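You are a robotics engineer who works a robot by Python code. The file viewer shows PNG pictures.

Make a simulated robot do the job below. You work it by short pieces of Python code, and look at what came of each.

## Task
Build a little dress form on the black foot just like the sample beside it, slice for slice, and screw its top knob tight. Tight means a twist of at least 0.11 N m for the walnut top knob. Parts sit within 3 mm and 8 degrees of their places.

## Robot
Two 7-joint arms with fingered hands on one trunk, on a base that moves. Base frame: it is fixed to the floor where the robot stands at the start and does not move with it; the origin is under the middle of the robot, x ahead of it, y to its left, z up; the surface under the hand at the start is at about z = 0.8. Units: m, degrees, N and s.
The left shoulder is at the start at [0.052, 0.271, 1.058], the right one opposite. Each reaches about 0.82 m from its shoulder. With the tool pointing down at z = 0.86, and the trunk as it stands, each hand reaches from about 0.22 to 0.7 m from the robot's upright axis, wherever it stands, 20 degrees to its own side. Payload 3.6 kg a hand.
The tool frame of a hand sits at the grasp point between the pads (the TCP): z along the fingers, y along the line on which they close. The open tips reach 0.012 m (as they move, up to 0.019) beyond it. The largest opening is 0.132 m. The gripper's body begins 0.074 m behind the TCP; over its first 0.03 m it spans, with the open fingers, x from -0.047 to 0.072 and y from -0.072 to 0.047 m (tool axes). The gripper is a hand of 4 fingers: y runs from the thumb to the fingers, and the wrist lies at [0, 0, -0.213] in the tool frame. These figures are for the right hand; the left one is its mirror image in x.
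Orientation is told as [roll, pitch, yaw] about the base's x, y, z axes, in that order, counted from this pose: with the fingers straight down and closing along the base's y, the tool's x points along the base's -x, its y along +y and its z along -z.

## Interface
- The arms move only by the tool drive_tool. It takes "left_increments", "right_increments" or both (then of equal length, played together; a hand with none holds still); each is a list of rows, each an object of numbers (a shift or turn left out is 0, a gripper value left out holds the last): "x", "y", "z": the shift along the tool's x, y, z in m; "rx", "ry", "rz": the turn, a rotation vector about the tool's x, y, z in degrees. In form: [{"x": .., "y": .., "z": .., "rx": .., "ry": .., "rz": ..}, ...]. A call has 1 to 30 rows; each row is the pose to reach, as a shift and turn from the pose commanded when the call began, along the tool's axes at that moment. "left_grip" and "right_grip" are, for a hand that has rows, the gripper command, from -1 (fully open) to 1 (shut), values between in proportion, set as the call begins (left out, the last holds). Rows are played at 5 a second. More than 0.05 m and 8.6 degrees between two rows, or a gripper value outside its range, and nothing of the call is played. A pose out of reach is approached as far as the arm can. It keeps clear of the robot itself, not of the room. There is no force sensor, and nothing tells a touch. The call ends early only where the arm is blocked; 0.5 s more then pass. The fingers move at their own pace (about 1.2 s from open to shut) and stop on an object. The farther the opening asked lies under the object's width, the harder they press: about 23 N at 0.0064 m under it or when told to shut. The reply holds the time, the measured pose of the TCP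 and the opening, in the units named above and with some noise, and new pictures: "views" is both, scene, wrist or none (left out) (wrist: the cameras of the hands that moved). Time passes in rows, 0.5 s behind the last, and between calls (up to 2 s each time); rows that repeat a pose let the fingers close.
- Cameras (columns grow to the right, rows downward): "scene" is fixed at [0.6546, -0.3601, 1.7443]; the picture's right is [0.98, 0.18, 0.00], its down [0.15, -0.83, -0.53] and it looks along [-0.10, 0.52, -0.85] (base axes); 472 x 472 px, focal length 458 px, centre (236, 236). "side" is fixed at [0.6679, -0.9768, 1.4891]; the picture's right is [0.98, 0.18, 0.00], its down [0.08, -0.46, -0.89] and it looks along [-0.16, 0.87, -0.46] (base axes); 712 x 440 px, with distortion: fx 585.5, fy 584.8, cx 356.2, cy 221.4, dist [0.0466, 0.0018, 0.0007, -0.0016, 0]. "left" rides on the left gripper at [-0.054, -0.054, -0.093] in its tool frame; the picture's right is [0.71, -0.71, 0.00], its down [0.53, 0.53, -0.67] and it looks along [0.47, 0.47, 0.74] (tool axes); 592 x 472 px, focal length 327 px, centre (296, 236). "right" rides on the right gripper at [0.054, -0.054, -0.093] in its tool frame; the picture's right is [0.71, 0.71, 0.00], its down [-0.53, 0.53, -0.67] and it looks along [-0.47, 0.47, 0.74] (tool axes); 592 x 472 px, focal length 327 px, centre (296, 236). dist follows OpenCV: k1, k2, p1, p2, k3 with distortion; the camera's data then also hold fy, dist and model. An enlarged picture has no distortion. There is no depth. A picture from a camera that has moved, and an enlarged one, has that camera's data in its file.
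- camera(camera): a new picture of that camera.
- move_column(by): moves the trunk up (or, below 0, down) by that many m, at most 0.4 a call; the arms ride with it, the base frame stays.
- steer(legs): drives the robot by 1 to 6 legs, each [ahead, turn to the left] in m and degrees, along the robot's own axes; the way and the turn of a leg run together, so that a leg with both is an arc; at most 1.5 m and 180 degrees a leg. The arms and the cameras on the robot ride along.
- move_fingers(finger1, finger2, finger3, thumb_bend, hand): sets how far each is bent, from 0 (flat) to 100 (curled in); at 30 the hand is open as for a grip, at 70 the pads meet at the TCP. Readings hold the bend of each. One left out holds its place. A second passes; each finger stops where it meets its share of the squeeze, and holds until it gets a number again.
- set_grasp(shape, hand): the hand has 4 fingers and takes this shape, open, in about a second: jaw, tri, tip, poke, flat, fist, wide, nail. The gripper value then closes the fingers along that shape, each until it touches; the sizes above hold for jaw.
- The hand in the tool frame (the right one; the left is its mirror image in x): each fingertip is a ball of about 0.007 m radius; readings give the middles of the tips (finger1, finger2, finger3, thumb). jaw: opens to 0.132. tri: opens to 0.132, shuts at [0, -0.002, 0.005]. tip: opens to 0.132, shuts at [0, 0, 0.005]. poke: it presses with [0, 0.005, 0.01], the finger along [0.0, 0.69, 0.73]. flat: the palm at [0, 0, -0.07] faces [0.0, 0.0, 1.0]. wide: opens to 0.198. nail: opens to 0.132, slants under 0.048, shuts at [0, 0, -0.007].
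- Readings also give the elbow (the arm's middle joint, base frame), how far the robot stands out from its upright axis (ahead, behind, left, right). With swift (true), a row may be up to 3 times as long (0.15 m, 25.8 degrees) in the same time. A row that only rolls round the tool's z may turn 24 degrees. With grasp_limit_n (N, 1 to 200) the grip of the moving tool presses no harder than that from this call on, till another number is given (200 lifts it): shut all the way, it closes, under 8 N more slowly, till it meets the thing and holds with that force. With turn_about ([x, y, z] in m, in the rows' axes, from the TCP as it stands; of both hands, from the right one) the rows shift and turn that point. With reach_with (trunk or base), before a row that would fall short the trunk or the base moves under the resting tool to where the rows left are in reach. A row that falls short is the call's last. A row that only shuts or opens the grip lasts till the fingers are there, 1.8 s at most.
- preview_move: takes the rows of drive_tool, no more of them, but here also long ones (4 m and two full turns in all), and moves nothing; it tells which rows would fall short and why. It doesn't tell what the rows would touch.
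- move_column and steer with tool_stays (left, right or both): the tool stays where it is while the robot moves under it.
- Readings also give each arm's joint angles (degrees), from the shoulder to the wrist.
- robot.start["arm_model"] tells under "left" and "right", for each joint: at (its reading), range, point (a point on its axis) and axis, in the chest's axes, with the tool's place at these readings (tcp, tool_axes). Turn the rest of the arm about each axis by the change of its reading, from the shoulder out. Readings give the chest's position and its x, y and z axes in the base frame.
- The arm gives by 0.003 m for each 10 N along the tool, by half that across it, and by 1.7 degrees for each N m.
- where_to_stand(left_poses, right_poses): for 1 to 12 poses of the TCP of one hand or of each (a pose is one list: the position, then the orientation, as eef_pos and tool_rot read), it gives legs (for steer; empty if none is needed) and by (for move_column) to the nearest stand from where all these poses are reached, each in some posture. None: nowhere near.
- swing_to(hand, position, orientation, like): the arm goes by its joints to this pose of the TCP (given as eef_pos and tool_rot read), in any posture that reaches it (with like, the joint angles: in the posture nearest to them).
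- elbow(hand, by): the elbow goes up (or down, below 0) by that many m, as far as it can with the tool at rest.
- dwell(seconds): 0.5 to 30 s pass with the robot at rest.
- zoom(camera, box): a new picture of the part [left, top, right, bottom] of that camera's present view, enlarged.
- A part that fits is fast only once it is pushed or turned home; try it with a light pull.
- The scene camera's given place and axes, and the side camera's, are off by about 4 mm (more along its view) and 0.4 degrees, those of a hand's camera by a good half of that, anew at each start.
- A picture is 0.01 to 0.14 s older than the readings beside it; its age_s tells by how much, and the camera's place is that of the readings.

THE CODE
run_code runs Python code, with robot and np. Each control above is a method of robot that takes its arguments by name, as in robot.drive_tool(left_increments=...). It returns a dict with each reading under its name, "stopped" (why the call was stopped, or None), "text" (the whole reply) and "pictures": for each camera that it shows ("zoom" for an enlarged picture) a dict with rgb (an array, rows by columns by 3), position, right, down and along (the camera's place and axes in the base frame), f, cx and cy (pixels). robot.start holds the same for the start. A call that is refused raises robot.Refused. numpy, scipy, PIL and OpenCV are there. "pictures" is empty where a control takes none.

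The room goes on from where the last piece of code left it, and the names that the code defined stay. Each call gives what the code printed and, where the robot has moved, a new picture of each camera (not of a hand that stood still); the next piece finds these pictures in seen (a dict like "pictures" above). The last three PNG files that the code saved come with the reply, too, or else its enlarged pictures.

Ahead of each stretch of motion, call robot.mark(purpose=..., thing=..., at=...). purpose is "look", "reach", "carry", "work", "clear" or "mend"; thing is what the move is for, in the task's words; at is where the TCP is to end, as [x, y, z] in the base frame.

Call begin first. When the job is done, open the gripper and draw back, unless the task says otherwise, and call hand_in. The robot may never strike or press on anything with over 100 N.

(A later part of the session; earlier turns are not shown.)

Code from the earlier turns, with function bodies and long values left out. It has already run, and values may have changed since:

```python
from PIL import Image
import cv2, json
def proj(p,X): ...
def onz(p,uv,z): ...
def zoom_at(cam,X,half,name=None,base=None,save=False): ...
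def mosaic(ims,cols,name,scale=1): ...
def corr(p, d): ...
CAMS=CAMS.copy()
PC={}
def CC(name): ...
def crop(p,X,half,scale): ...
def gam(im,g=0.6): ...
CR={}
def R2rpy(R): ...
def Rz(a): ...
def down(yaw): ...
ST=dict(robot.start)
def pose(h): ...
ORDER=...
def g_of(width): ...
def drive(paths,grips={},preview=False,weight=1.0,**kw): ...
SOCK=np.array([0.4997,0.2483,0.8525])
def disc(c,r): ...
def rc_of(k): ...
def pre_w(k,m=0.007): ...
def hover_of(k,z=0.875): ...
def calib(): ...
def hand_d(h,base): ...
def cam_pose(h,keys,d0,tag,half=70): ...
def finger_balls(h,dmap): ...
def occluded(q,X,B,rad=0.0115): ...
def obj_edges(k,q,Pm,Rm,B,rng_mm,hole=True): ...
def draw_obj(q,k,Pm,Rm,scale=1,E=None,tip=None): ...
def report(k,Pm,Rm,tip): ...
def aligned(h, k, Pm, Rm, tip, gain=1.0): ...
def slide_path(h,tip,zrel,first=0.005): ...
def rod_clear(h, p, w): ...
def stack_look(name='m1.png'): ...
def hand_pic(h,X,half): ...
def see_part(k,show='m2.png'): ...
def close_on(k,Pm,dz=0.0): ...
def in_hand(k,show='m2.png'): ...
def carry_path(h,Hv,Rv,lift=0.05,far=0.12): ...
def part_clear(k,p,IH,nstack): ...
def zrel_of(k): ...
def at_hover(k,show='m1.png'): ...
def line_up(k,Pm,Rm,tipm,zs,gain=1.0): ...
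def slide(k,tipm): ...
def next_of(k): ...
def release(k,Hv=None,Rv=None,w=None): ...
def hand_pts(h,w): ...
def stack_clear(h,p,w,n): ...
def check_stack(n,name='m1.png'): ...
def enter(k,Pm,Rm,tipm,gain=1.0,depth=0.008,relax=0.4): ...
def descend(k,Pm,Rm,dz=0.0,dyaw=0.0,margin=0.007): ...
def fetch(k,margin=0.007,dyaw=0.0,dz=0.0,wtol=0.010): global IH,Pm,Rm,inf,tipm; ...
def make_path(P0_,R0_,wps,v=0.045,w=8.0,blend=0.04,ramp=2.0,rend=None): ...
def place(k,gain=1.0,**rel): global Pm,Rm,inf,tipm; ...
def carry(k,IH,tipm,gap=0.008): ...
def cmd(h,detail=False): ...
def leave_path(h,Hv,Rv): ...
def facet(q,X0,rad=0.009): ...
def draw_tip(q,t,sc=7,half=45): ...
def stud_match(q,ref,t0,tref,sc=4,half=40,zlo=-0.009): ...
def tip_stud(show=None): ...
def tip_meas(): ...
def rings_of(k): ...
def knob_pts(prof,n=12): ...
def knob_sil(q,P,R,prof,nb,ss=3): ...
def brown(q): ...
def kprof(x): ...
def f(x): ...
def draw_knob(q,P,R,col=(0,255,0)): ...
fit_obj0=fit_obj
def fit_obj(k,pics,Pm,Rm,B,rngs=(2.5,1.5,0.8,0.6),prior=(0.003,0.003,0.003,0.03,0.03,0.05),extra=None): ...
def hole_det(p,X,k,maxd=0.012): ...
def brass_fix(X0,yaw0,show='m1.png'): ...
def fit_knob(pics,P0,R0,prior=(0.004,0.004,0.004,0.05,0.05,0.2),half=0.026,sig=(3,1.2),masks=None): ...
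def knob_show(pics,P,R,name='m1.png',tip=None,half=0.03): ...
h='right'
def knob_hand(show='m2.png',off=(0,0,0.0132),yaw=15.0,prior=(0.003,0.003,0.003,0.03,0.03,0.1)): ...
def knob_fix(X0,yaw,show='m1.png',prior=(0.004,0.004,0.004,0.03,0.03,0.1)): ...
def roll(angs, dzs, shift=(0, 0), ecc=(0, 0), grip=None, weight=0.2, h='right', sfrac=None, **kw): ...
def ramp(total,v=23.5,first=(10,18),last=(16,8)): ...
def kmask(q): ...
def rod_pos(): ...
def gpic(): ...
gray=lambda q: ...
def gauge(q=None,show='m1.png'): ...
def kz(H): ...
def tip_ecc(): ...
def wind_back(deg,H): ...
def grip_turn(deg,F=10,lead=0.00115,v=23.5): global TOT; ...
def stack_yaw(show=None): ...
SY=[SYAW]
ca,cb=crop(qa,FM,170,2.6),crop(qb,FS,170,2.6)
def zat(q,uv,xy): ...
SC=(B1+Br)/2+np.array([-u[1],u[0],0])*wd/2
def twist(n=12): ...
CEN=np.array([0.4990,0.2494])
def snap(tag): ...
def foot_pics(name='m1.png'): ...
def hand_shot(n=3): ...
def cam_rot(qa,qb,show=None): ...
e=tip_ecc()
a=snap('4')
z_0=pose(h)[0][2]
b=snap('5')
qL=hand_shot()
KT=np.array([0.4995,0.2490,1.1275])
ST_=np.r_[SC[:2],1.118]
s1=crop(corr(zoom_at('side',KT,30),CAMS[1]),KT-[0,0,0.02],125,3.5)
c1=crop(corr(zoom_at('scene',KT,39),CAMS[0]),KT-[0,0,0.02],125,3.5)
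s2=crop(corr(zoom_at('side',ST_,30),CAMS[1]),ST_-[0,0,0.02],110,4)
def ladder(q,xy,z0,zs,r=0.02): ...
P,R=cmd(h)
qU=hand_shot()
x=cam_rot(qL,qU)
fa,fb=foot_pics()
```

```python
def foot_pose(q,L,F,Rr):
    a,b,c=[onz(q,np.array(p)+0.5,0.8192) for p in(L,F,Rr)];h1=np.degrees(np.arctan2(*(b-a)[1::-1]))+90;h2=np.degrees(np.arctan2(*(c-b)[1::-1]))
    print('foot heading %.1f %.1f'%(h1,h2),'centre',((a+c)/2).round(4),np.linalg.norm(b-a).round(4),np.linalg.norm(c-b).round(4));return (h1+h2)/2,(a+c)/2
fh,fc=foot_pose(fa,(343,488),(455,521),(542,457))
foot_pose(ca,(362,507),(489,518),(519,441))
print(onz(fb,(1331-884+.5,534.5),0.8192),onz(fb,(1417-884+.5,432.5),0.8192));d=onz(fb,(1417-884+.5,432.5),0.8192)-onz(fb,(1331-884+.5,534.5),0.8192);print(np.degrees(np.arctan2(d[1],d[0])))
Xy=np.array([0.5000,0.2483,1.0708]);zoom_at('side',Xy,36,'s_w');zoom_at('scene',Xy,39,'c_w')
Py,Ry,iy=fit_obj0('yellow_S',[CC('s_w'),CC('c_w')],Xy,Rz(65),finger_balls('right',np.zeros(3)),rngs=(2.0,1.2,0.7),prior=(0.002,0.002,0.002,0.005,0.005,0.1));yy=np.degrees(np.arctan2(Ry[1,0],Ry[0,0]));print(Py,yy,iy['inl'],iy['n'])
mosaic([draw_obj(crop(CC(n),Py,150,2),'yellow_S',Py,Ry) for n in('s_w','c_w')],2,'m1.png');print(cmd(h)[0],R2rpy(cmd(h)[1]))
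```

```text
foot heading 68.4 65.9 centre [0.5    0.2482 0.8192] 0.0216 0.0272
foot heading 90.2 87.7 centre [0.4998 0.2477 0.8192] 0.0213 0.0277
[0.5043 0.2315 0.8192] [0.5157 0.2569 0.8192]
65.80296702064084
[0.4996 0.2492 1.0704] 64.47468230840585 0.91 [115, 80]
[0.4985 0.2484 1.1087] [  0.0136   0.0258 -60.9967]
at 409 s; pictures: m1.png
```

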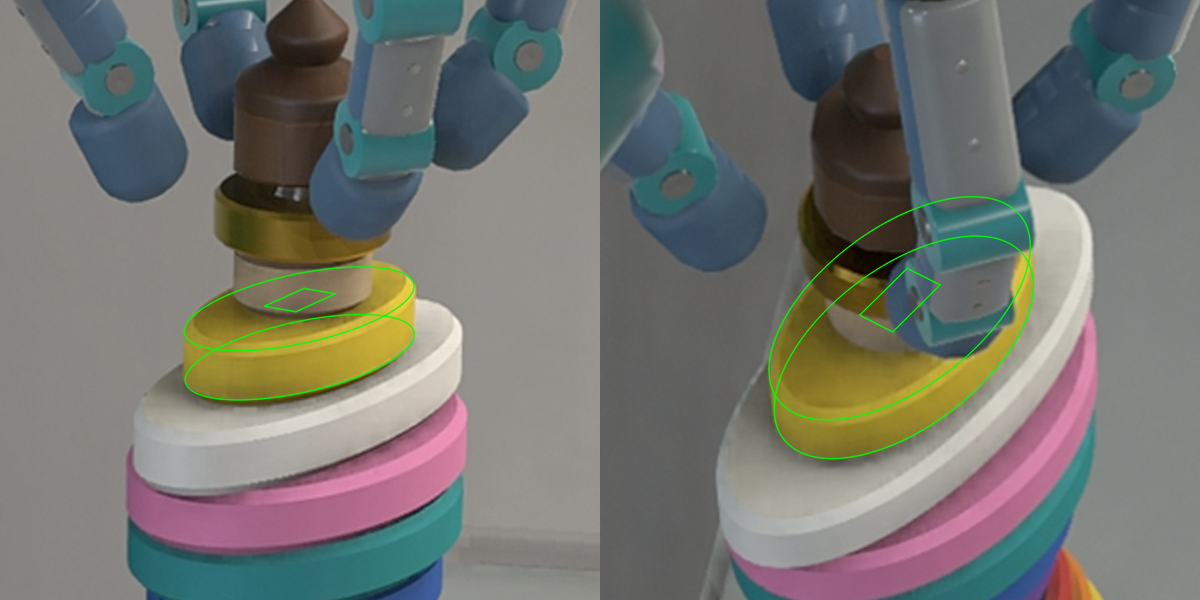

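```python
G=np.array([0.4995,0.2490,1.0748]);Rg=down(yy-135);P,R=cmd(h)
drive({h:make_path(P,R,[(np.r_[G[:2],1.092],Rg),(G,Rg)],v=0.014,blend=0.006)},weight=0.3)
dzv=pose(h)[0]-G;print(dzv*1000);assert np.abs(dzv).max()<0.003
drive({h:[cmd(h)]},{h:1.0},weight=0,grasp_limit_n=12);print(ST['right_fingertips']);e=tip_ecc()
assert 0.03<ST['right_grip_width']<0.046
roll(-np.array([3,9,16,23,29,32.]),np.zeros(6),ecc=0.5*e)
SY.append(94);stack_yaw('m2.png');fa,fb=foot_pics()
```

```text
right 5 rows -> [0.4991 0.2505 1.0726] err mm [-0.4  1.5 -2.2] deg [ 0.3 -0.1  0. ] w 0.0553 bend [53.0, 54.0, 53.0, 53.0]
[-0.4  1.5 -2.2]
right 1 rows -> [0.4995 0.2491 1.0735] err mm [ 0.   0.  -1.2] deg [ 0.3 -0.2  0.1] w 0.04 bend [60.0, 59.0, 58.0, 58.0]
[[0.024, 0.0, 0.0055], [0.0001, 0.0244, 0.0041], [-0.0274, 0.0004, 0.0051], [0.0002, -0.0239, 0.0039]]
roll 6 rows -> [0.4995 0.2487 1.0747] yaw -38.9 err mm [ 0.4 -0.1  0. ] deg [ 0.01 -0.14 -0.37] w 0.0377 q7 38.0 t 413.6
form heading 82.0 [ 0.3 -2.6  1.2] [67, 58] 0.86
at 414 s; pictures: scene, right, side, m2.png, m1.png
```

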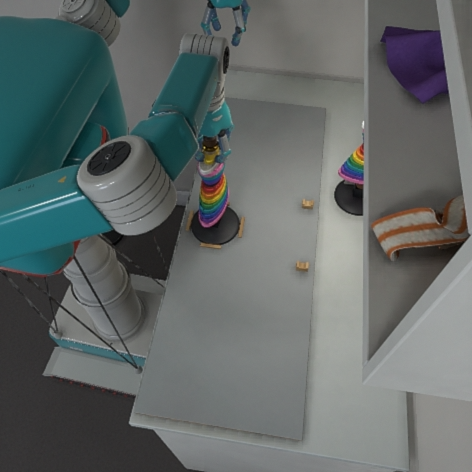

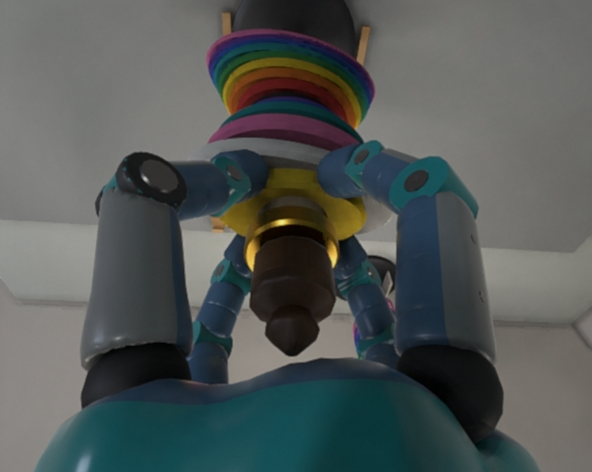

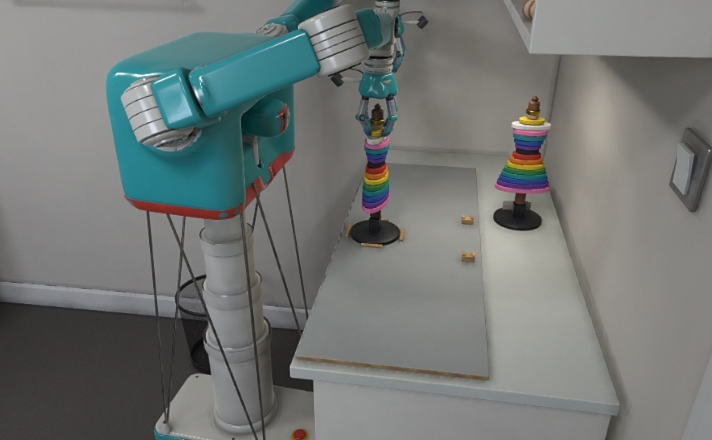

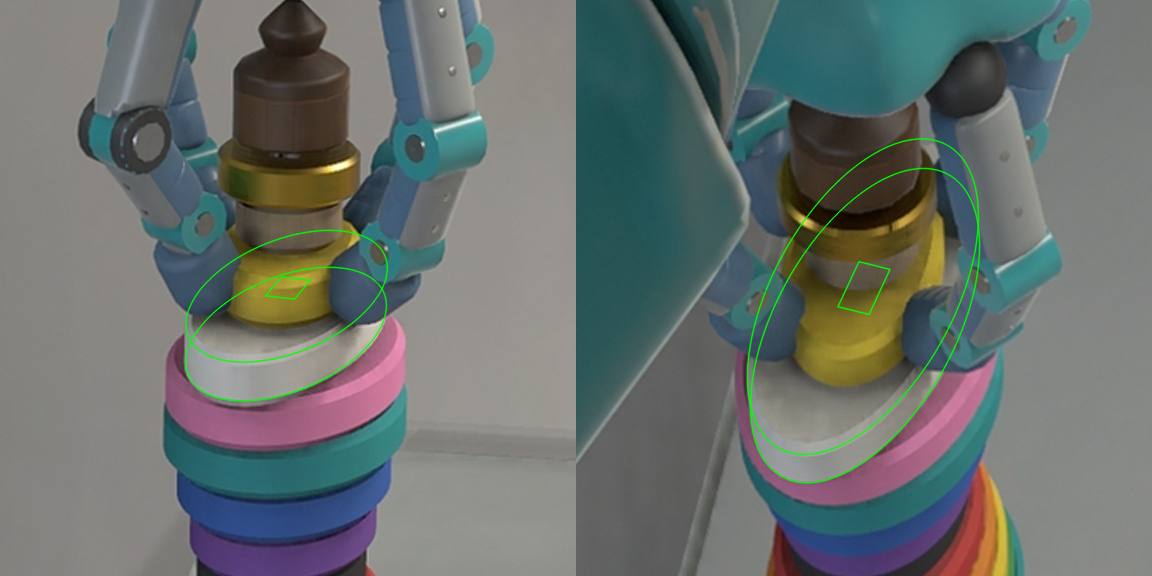

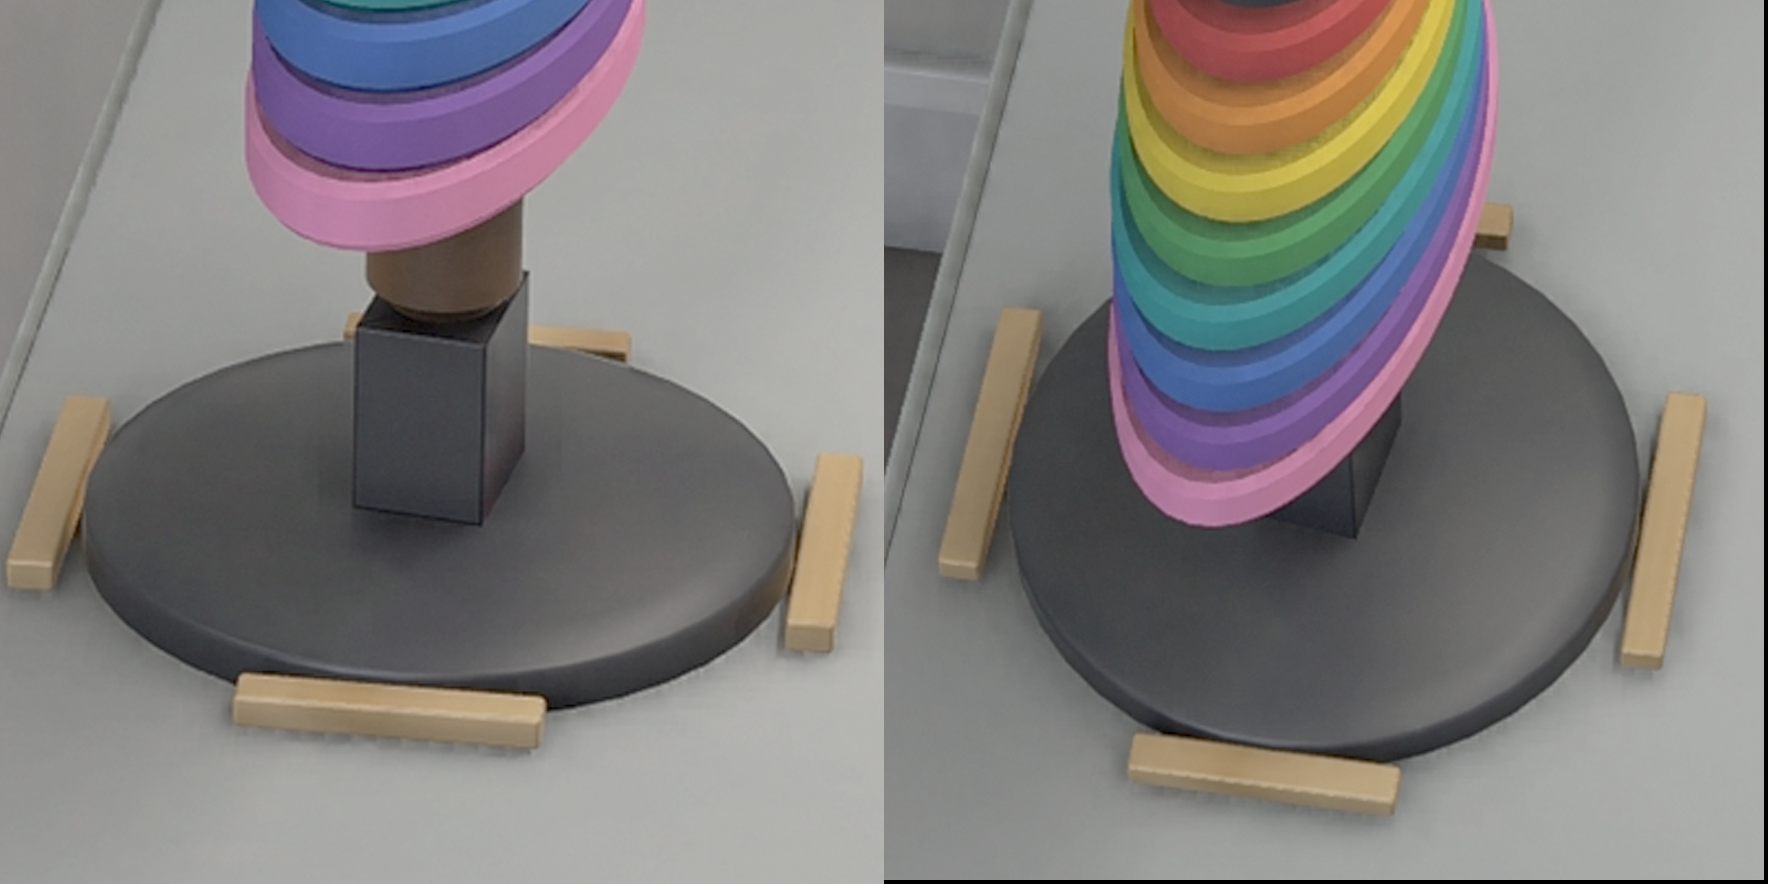

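```python
fh,fc=foot_pose(fa,(353,506),(482,523),(524,452))
def slice_pose(j,y0s,xy=(0.4997,0.2478),show=None):
    i=ORDER.index(j);X=np.r_[xy,SOCK[2]+0.04+0.012*i+rings_of(j)[1]-0.0017*min(1,i/12)];hs=max(36,PC[j][4]*585/1.3*1.25)
    pics=[corr(zoom_at('side',X,hs),CAMS[1]),corr(zoom_at('scene',X,max(39,PC[j][4]*458/0.9*1.2)),CAMS[0])];B=finger_balls('right',np.zeros(3));best=None
    for y0 in y0s:
        r=fit_obj0(j,pics,X,Rz(y0),B,rngs=(1.8,1.0,0.6),prior=(0.002,0.002,0.002,0.004,0.004,0.06));s=r[2]['inl']*sum(r[2]['n'])
        if best is None or s>best[0]: best=(s,r)
    P_,R_,i_=best[1];y=np.degrees(np.arctan2(R_[1,0],R_[0,0]));print(j,P_.round(4),'heading %.1f'%y,i_['n'],i_['inl'])
    if show: mosaic([draw_obj(crop(q,P_,170,1.8),j,P_,R_) for q in pics],2,show)
    return P_,y
slice_pose('yellow_S',(84,90,96),show='m1.png');slice_pose('white',(82,87));slice_pose('pink_L',(82,87))
```

```text
foot heading 85.0 82.6 centre [0.4997 0.2459 0.8192] 0.022 0.0261
yellow_S [0.5001 0.2471 1.0711] heading 89.2 [59, 45] 0.76
white [0.4999 0.2467 1.06  ] heading 81.6 [67, 59] 0.84
pink_L [0.5    0.2453 0.9059] heading 83.8 [90, 102] 0.86
at 414 s; pictures: m1.png
```

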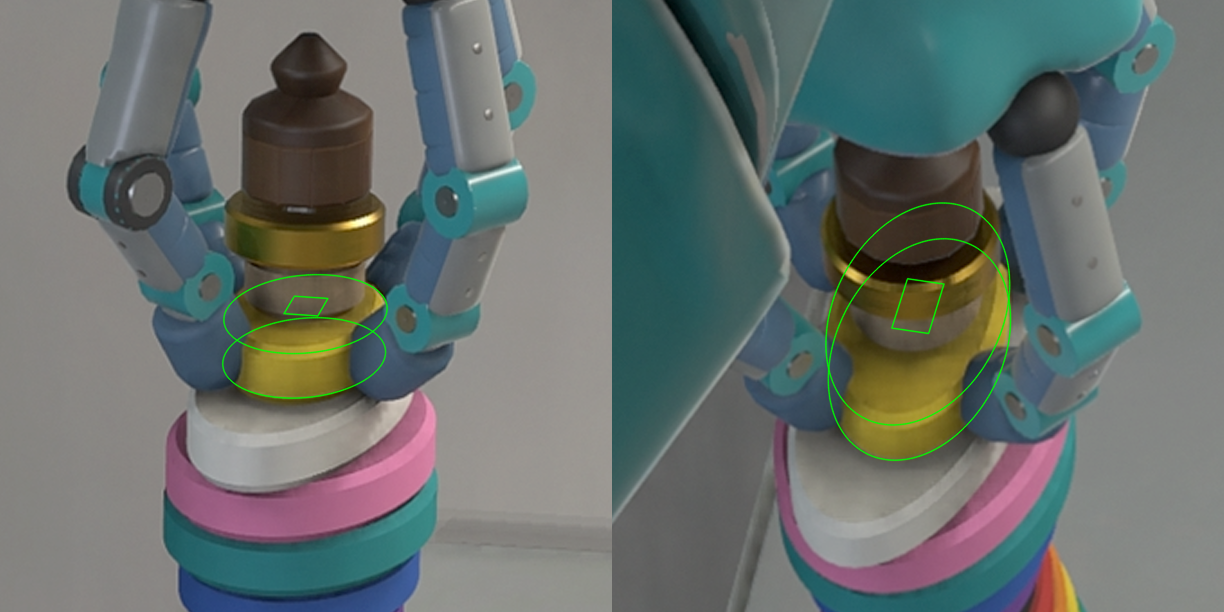

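```python
roll(np.array([-3,-6,-8,-8,-4,1.]),np.array([0,0,0,0,0.0003,0.0006]),shift=(0,-0.0006),sfrac=[0,0,0,0,0.5,1])
slice_pose('yellow_S',(86,91,96),show='m2.png');slice_pose('white',(86,91));slice_pose('pink_L',(86,91));fa,fb=foot_pics()
```

```text
roll 6 rows -> [0.4982 0.2487 1.0738] yaw -39.4 err mm [-0.9  0.5 -0.3] deg [ 0.09 -0.2   0.13] w 0.0371 q7 38.8 t 415.3
yellow_S [0.4992 0.2467 1.0705] heading 91.2 [55, 43] 0.84
white [0.4995 0.2462 1.0595] heading 88.2 [69, 59] 0.84
pink_L [0.5001 0.2454 0.906 ] heading 90.2 [100, 101] 0.9
at 415 s; pictures: scene, side, m2.png, m1.png
```

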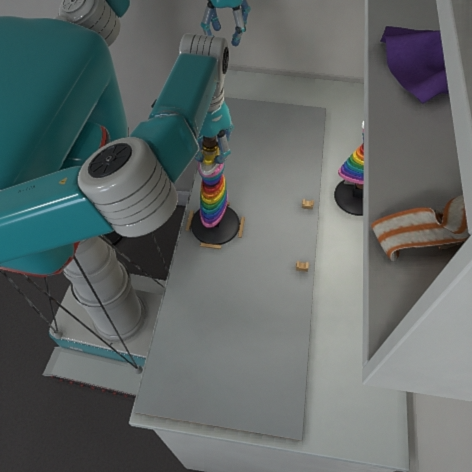

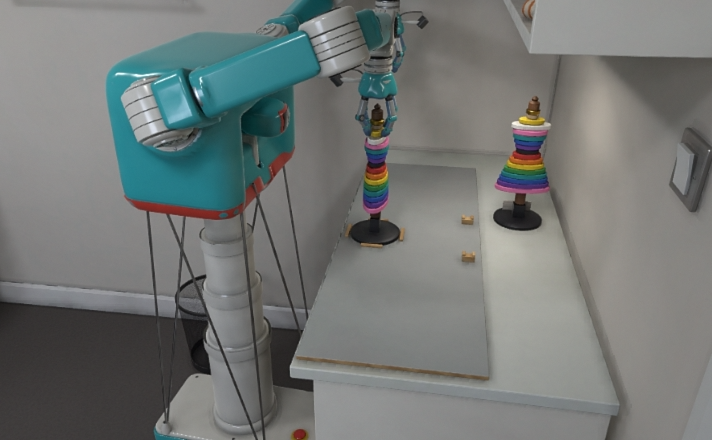

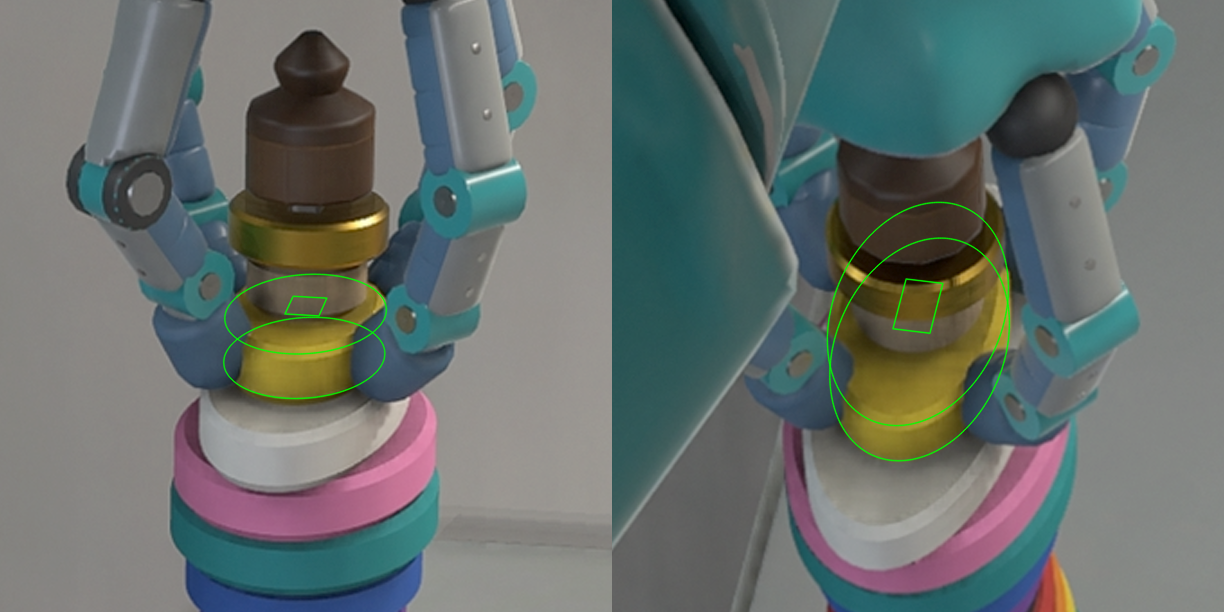

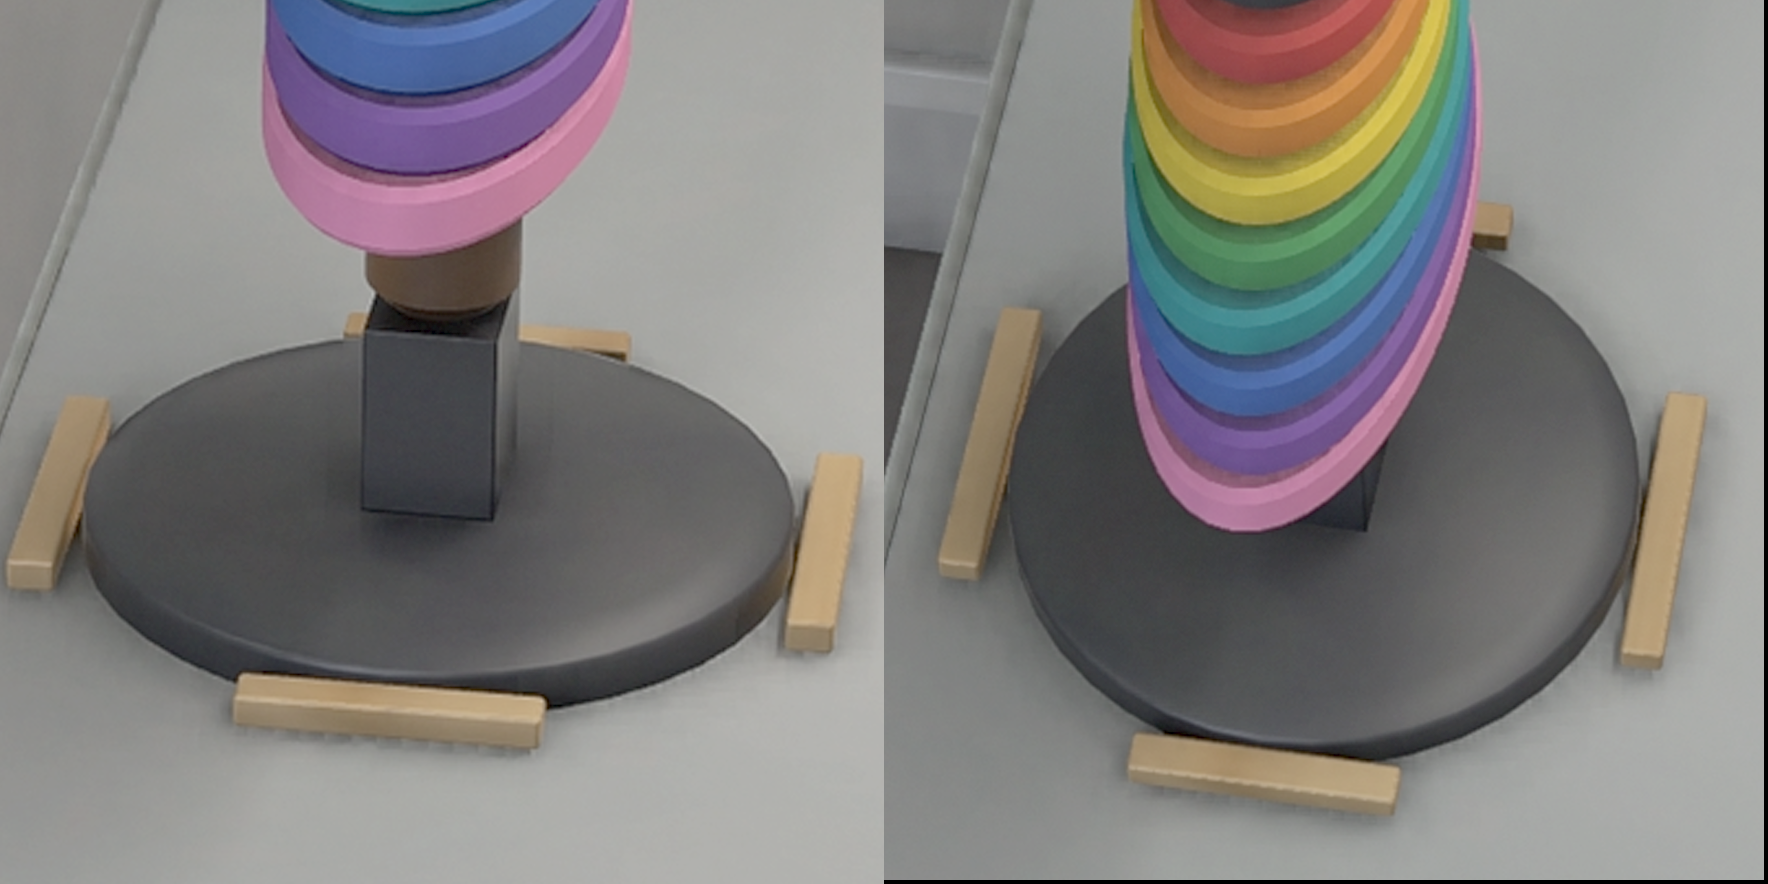

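```python
P,R=cmd(h);Hv=np.array([0.47,-0.10,1.16])
p=[(P,R)]*3+make_path(P,R,[(np.r_[P[:2],1.185],R),(Hv,down(-30))],blend=0.025)
print([np.round(a,3).tolist() for a,b in p[3:11]])
assert 'every row' in drive({h:p},preview=True)
robot.mark(purpose='clear',thing='dress form',at=list(map(float,Hv)))
drive({h:p},{h:g_of(0.075)})
X=np.array([0.4997,0.2465,0.97]);Xs=np.r_[SC[:2],0.96]
mosaic([crop(corr(zoom_at('side',X,85),CAMS[1]),X,215,2)['rgb'],crop(corr(zoom_at('side',Xs,76),CAMS[1]),Xs,215,2)['rgb']],2,'m1.png')
```

```text
[[0.499, 0.248, 1.085], [0.499, 0.248, 1.117], [0.499, 0.248, 1.16], [0.497, 0.22, 1.183], [0.493, 0.177, 1.18], [0.49, 0.135, 1.177], [0.486, 0.092, 1.174], [0.483, 0.049, 1.171]]
preview 17 rows: every row is in reach
right 17 rows -> [ 0.4686 -0.0999  1.1596] err mm [-1.4  0.1 -0.4] deg [ 0.1 -0.1 -0.1] w 0.0741 bend [47.0, 47.0, 47.0, 47.0]
at 420 s; pictures: scene, right, side, m1.png
```

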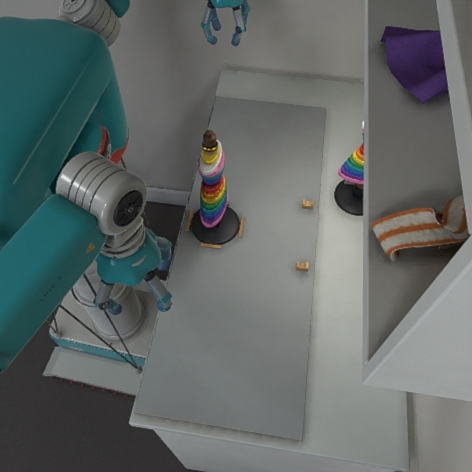

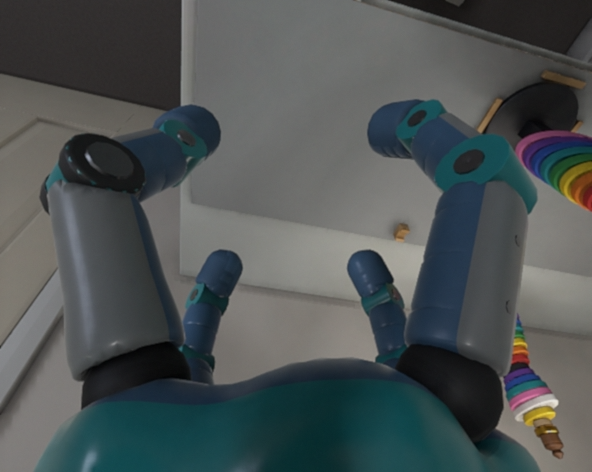

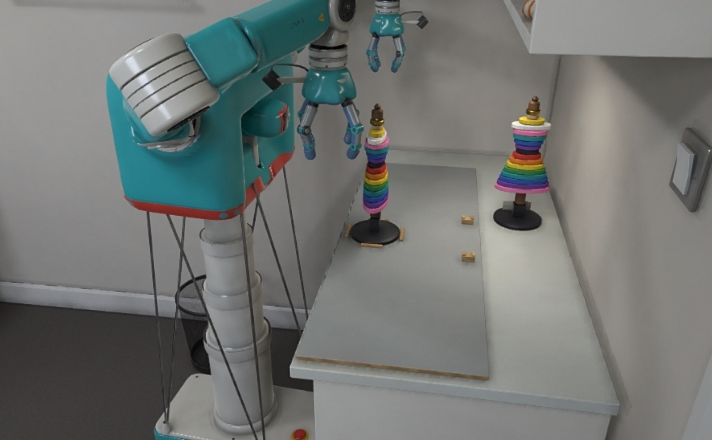

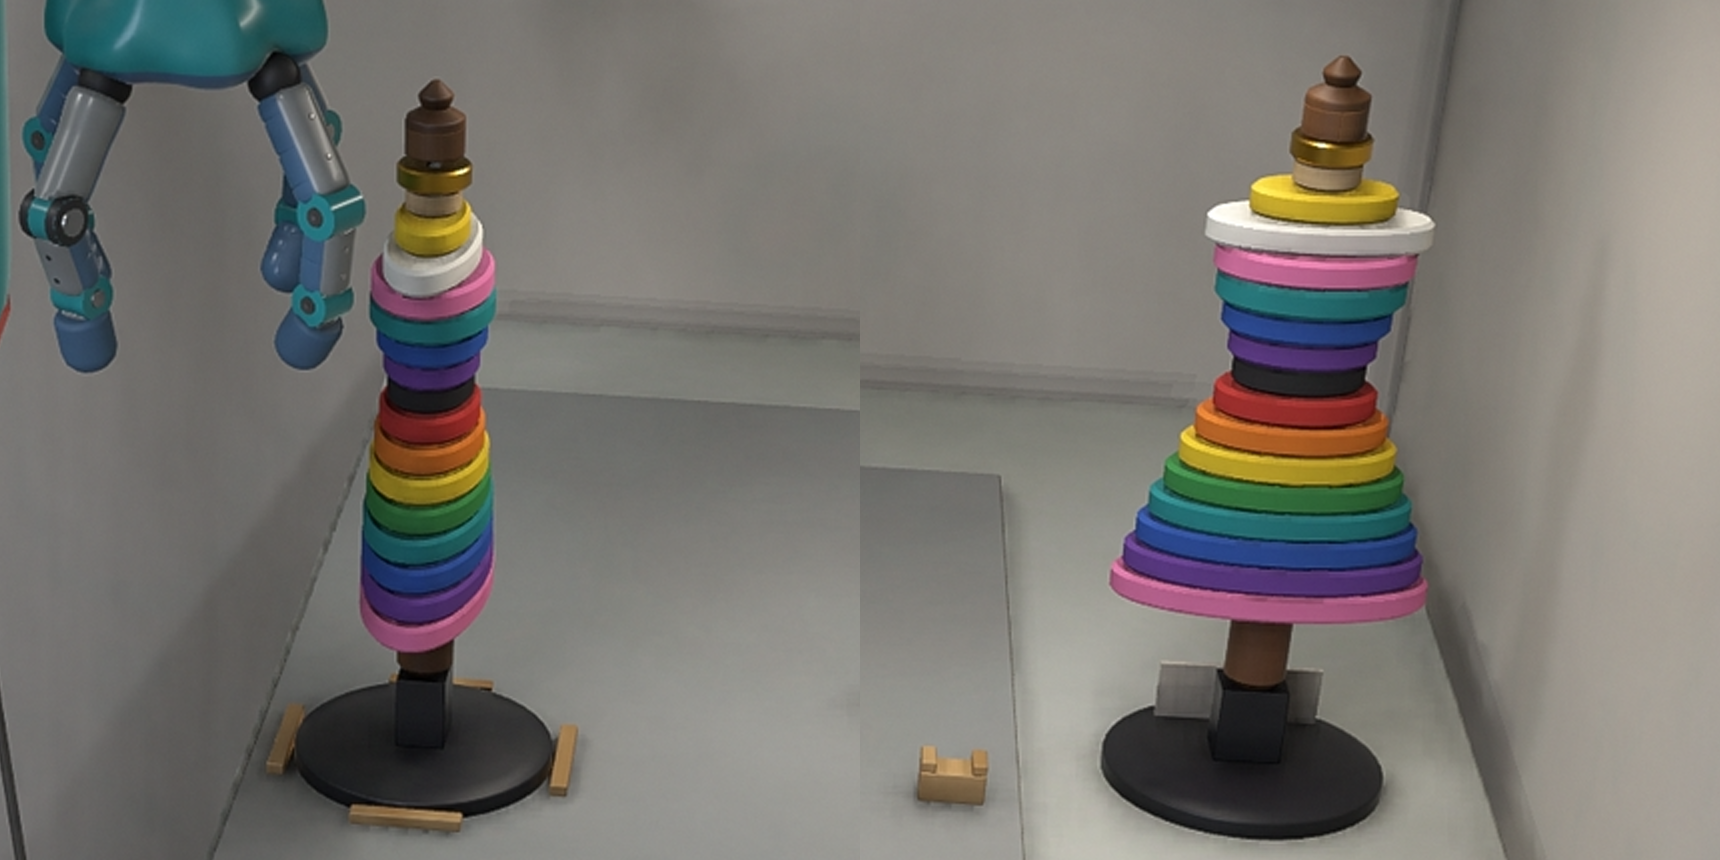

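```python
fa,fb=foot_pics('m3.png');fh,fc=foot_pose(fa,(362,509),(493,519),(517,445))
for j in ORDER:
    P_,y=slice_pose(j,(87,91),xy=(0.4998,0.2463));i=ORDER.index(j)
    print('    vs foot mm',((P_-np.r_[fc[:2],0.8528+0.04+0.012*i+rings_of(j)[1]])*1000).round(1),'deg',round(y-fh,1))
KT=np.array([0.4998,0.2465,1.1265]);MASKF=False
s1=crop(corr(zoom_at('side',KT,30),CAMS[1]),KT-[0,0,0.02],125,3.5);c1=crop(corr(zoom_at('scene',KT,39),CAMS[0]),KT-[0,0,0.02],125,3.5)
mosaic([ladder(s1,KT[:2],0.8530,range(230,280,2)),gam(c1['rgb'])],2,'m1.png');gauge(show=None)
```

```text
foot heading 91.4 89.4 centre [0.4998 0.2466 0.8192] 0.0219 0.0265
pink_L [0.5    0.2454 0.9058] heading 90.3 [97, 105] 0.88
    vs foot mm [ 0.2 -1.2  1. ] deg -0.1
purple_L [0.4998 0.2467 0.916 ] heading 90.8 [90, 107] 0.87
    vs foot mm [-0.1  0.1 -0.8] deg 0.4
blue_L [0.4995 0.2469 0.9273] heading 90.1 [105, 103] 0.87
    vs foot mm [-0.3  0.2 -1.5] deg -0.3
teal_L [0.4999 0.2459 0.9407] heading 88.1 [96, 108] 0.88
    vs foot mm [ 0.1 -0.8 -0.1] deg -2.3
green [0.4996 0.2467 0.9521] heading 89.5 [92, 109] 0.89
    vs foot mm [-0.2  0.1 -0.7] deg -0.9
yellow_L [0.4997 0.2468 0.9632] heading 89.2 [101, 100] 0.9
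    vs foot mm [-0.1  0.2 -1.6] deg -1.2
orange [0.4997 0.2468 0.9751] heading 88.4 [105, 98] 0.88
    vs foot mm [-0.1  0.2 -1.7] deg -2.0
red [0.4996 0.2469 0.9874] heading 88.4 [105, 89] 0.9
    vs foot mm [-0.2  0.3 -1.4] deg -2.0
black [0.4997 0.247  0.9994] heading 87.6 [101, 103] 0.88
    vs foot mm [-0.1  0.4 -1.4] deg -2.8
purple_S [0.5001 0.2464 1.0109] heading 90.0 [92, 80] 0.84
    vs foot mm [ 0.2 -0.2 -1.9] deg -0.5
blue_S [0.5    0.2476 1.0226] heading 90.2 [84, 84] 0.81
    vs foot mm [ 0.2  1.  -2.2] deg -0.2
teal_S [0.4995 0.2472 1.0353] heading 92.0 [90, 99] 0.89
    vs foot mm [-0.3  0.6 -1.5] deg 1.6
pink_S [0.4997 0.2471 1.0464] heading 88.2 [99, 112] 0.88
    vs foot mm [-0.1  0.4 -2.4] deg -2.3
white [0.4996 0.2469 1.0589] heading 87.8 [95, 110] 0.88
    vs foot mm [-0.2  0.2 -1.9] deg -2.6
yellow_S [0.4991 0.2472 1.07  ] heading 91.5 [117, 97] 0.89
    vs foot mm [-0.7  0.6 -2.8] deg 1.1
neck [0.4996 0.2464 1.0832] heading 85.2 [107, 94] 0.91
    vs foot mm [-0.2 -0.3 -1.6] deg -5.2
brass [0.4993 0.2468 1.091 ] heading 91.7 [95, 96] 0.91
    vs foot mm [-0.5  0.2 -2.8] deg 1.3
gauge: height 50.55  neck shift px 3 11 ncc 0.94 top x mm 0.5
at 420 s; pictures: m3.png, m1.png
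```

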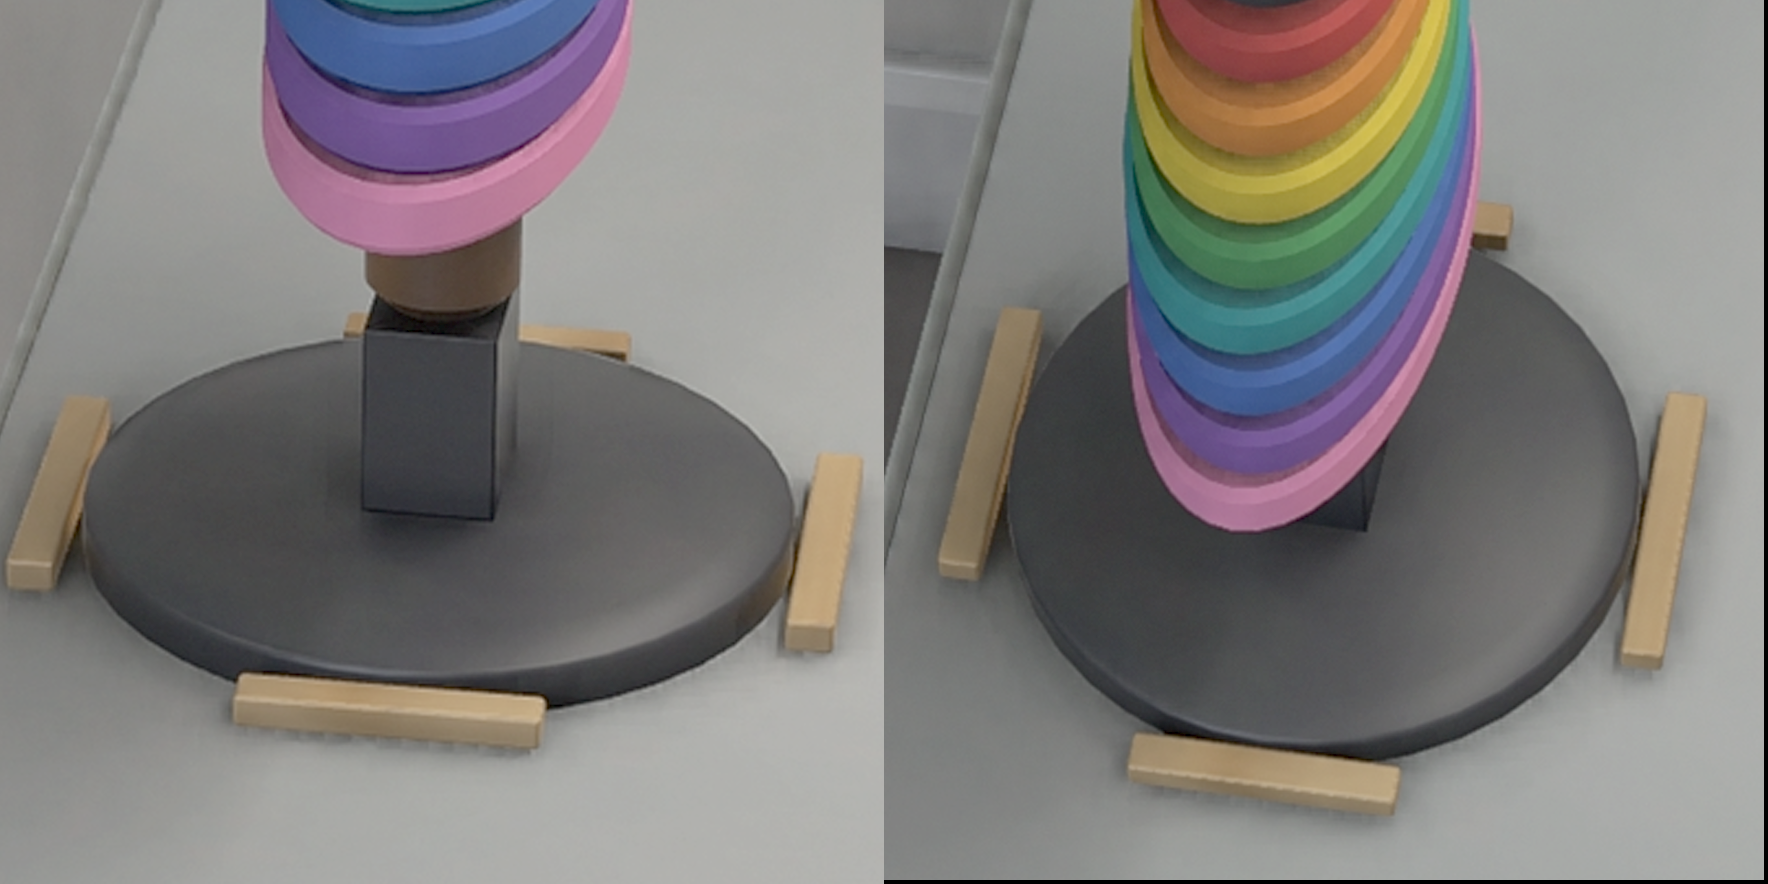

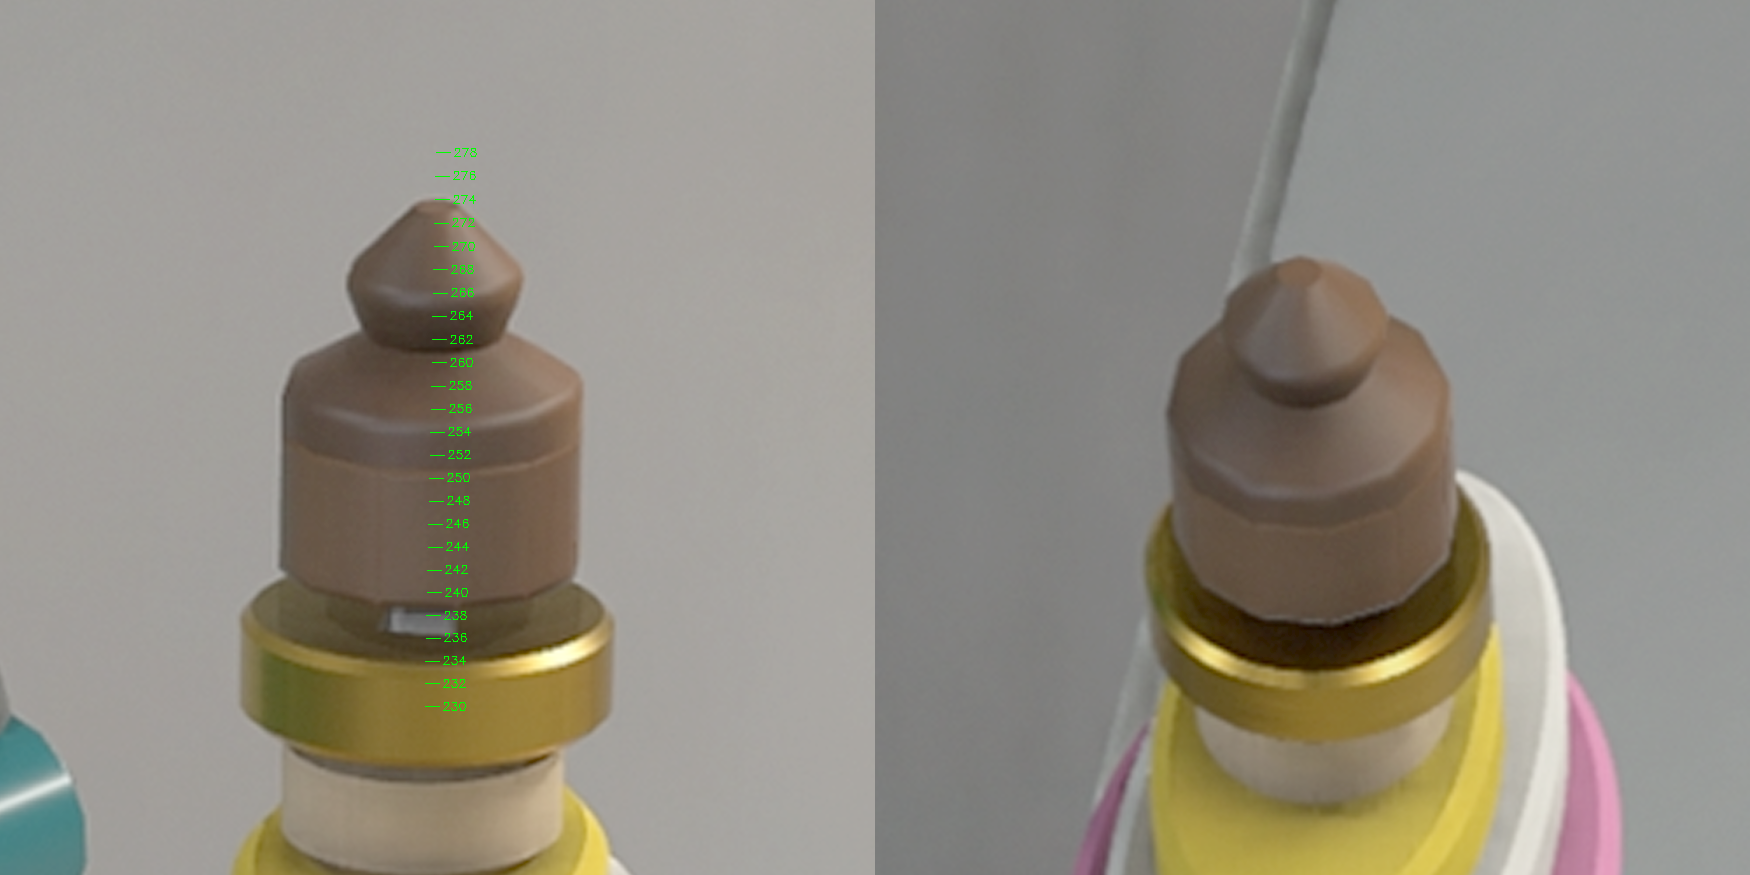

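Request:
hand_in()

```text
Handed in.
```

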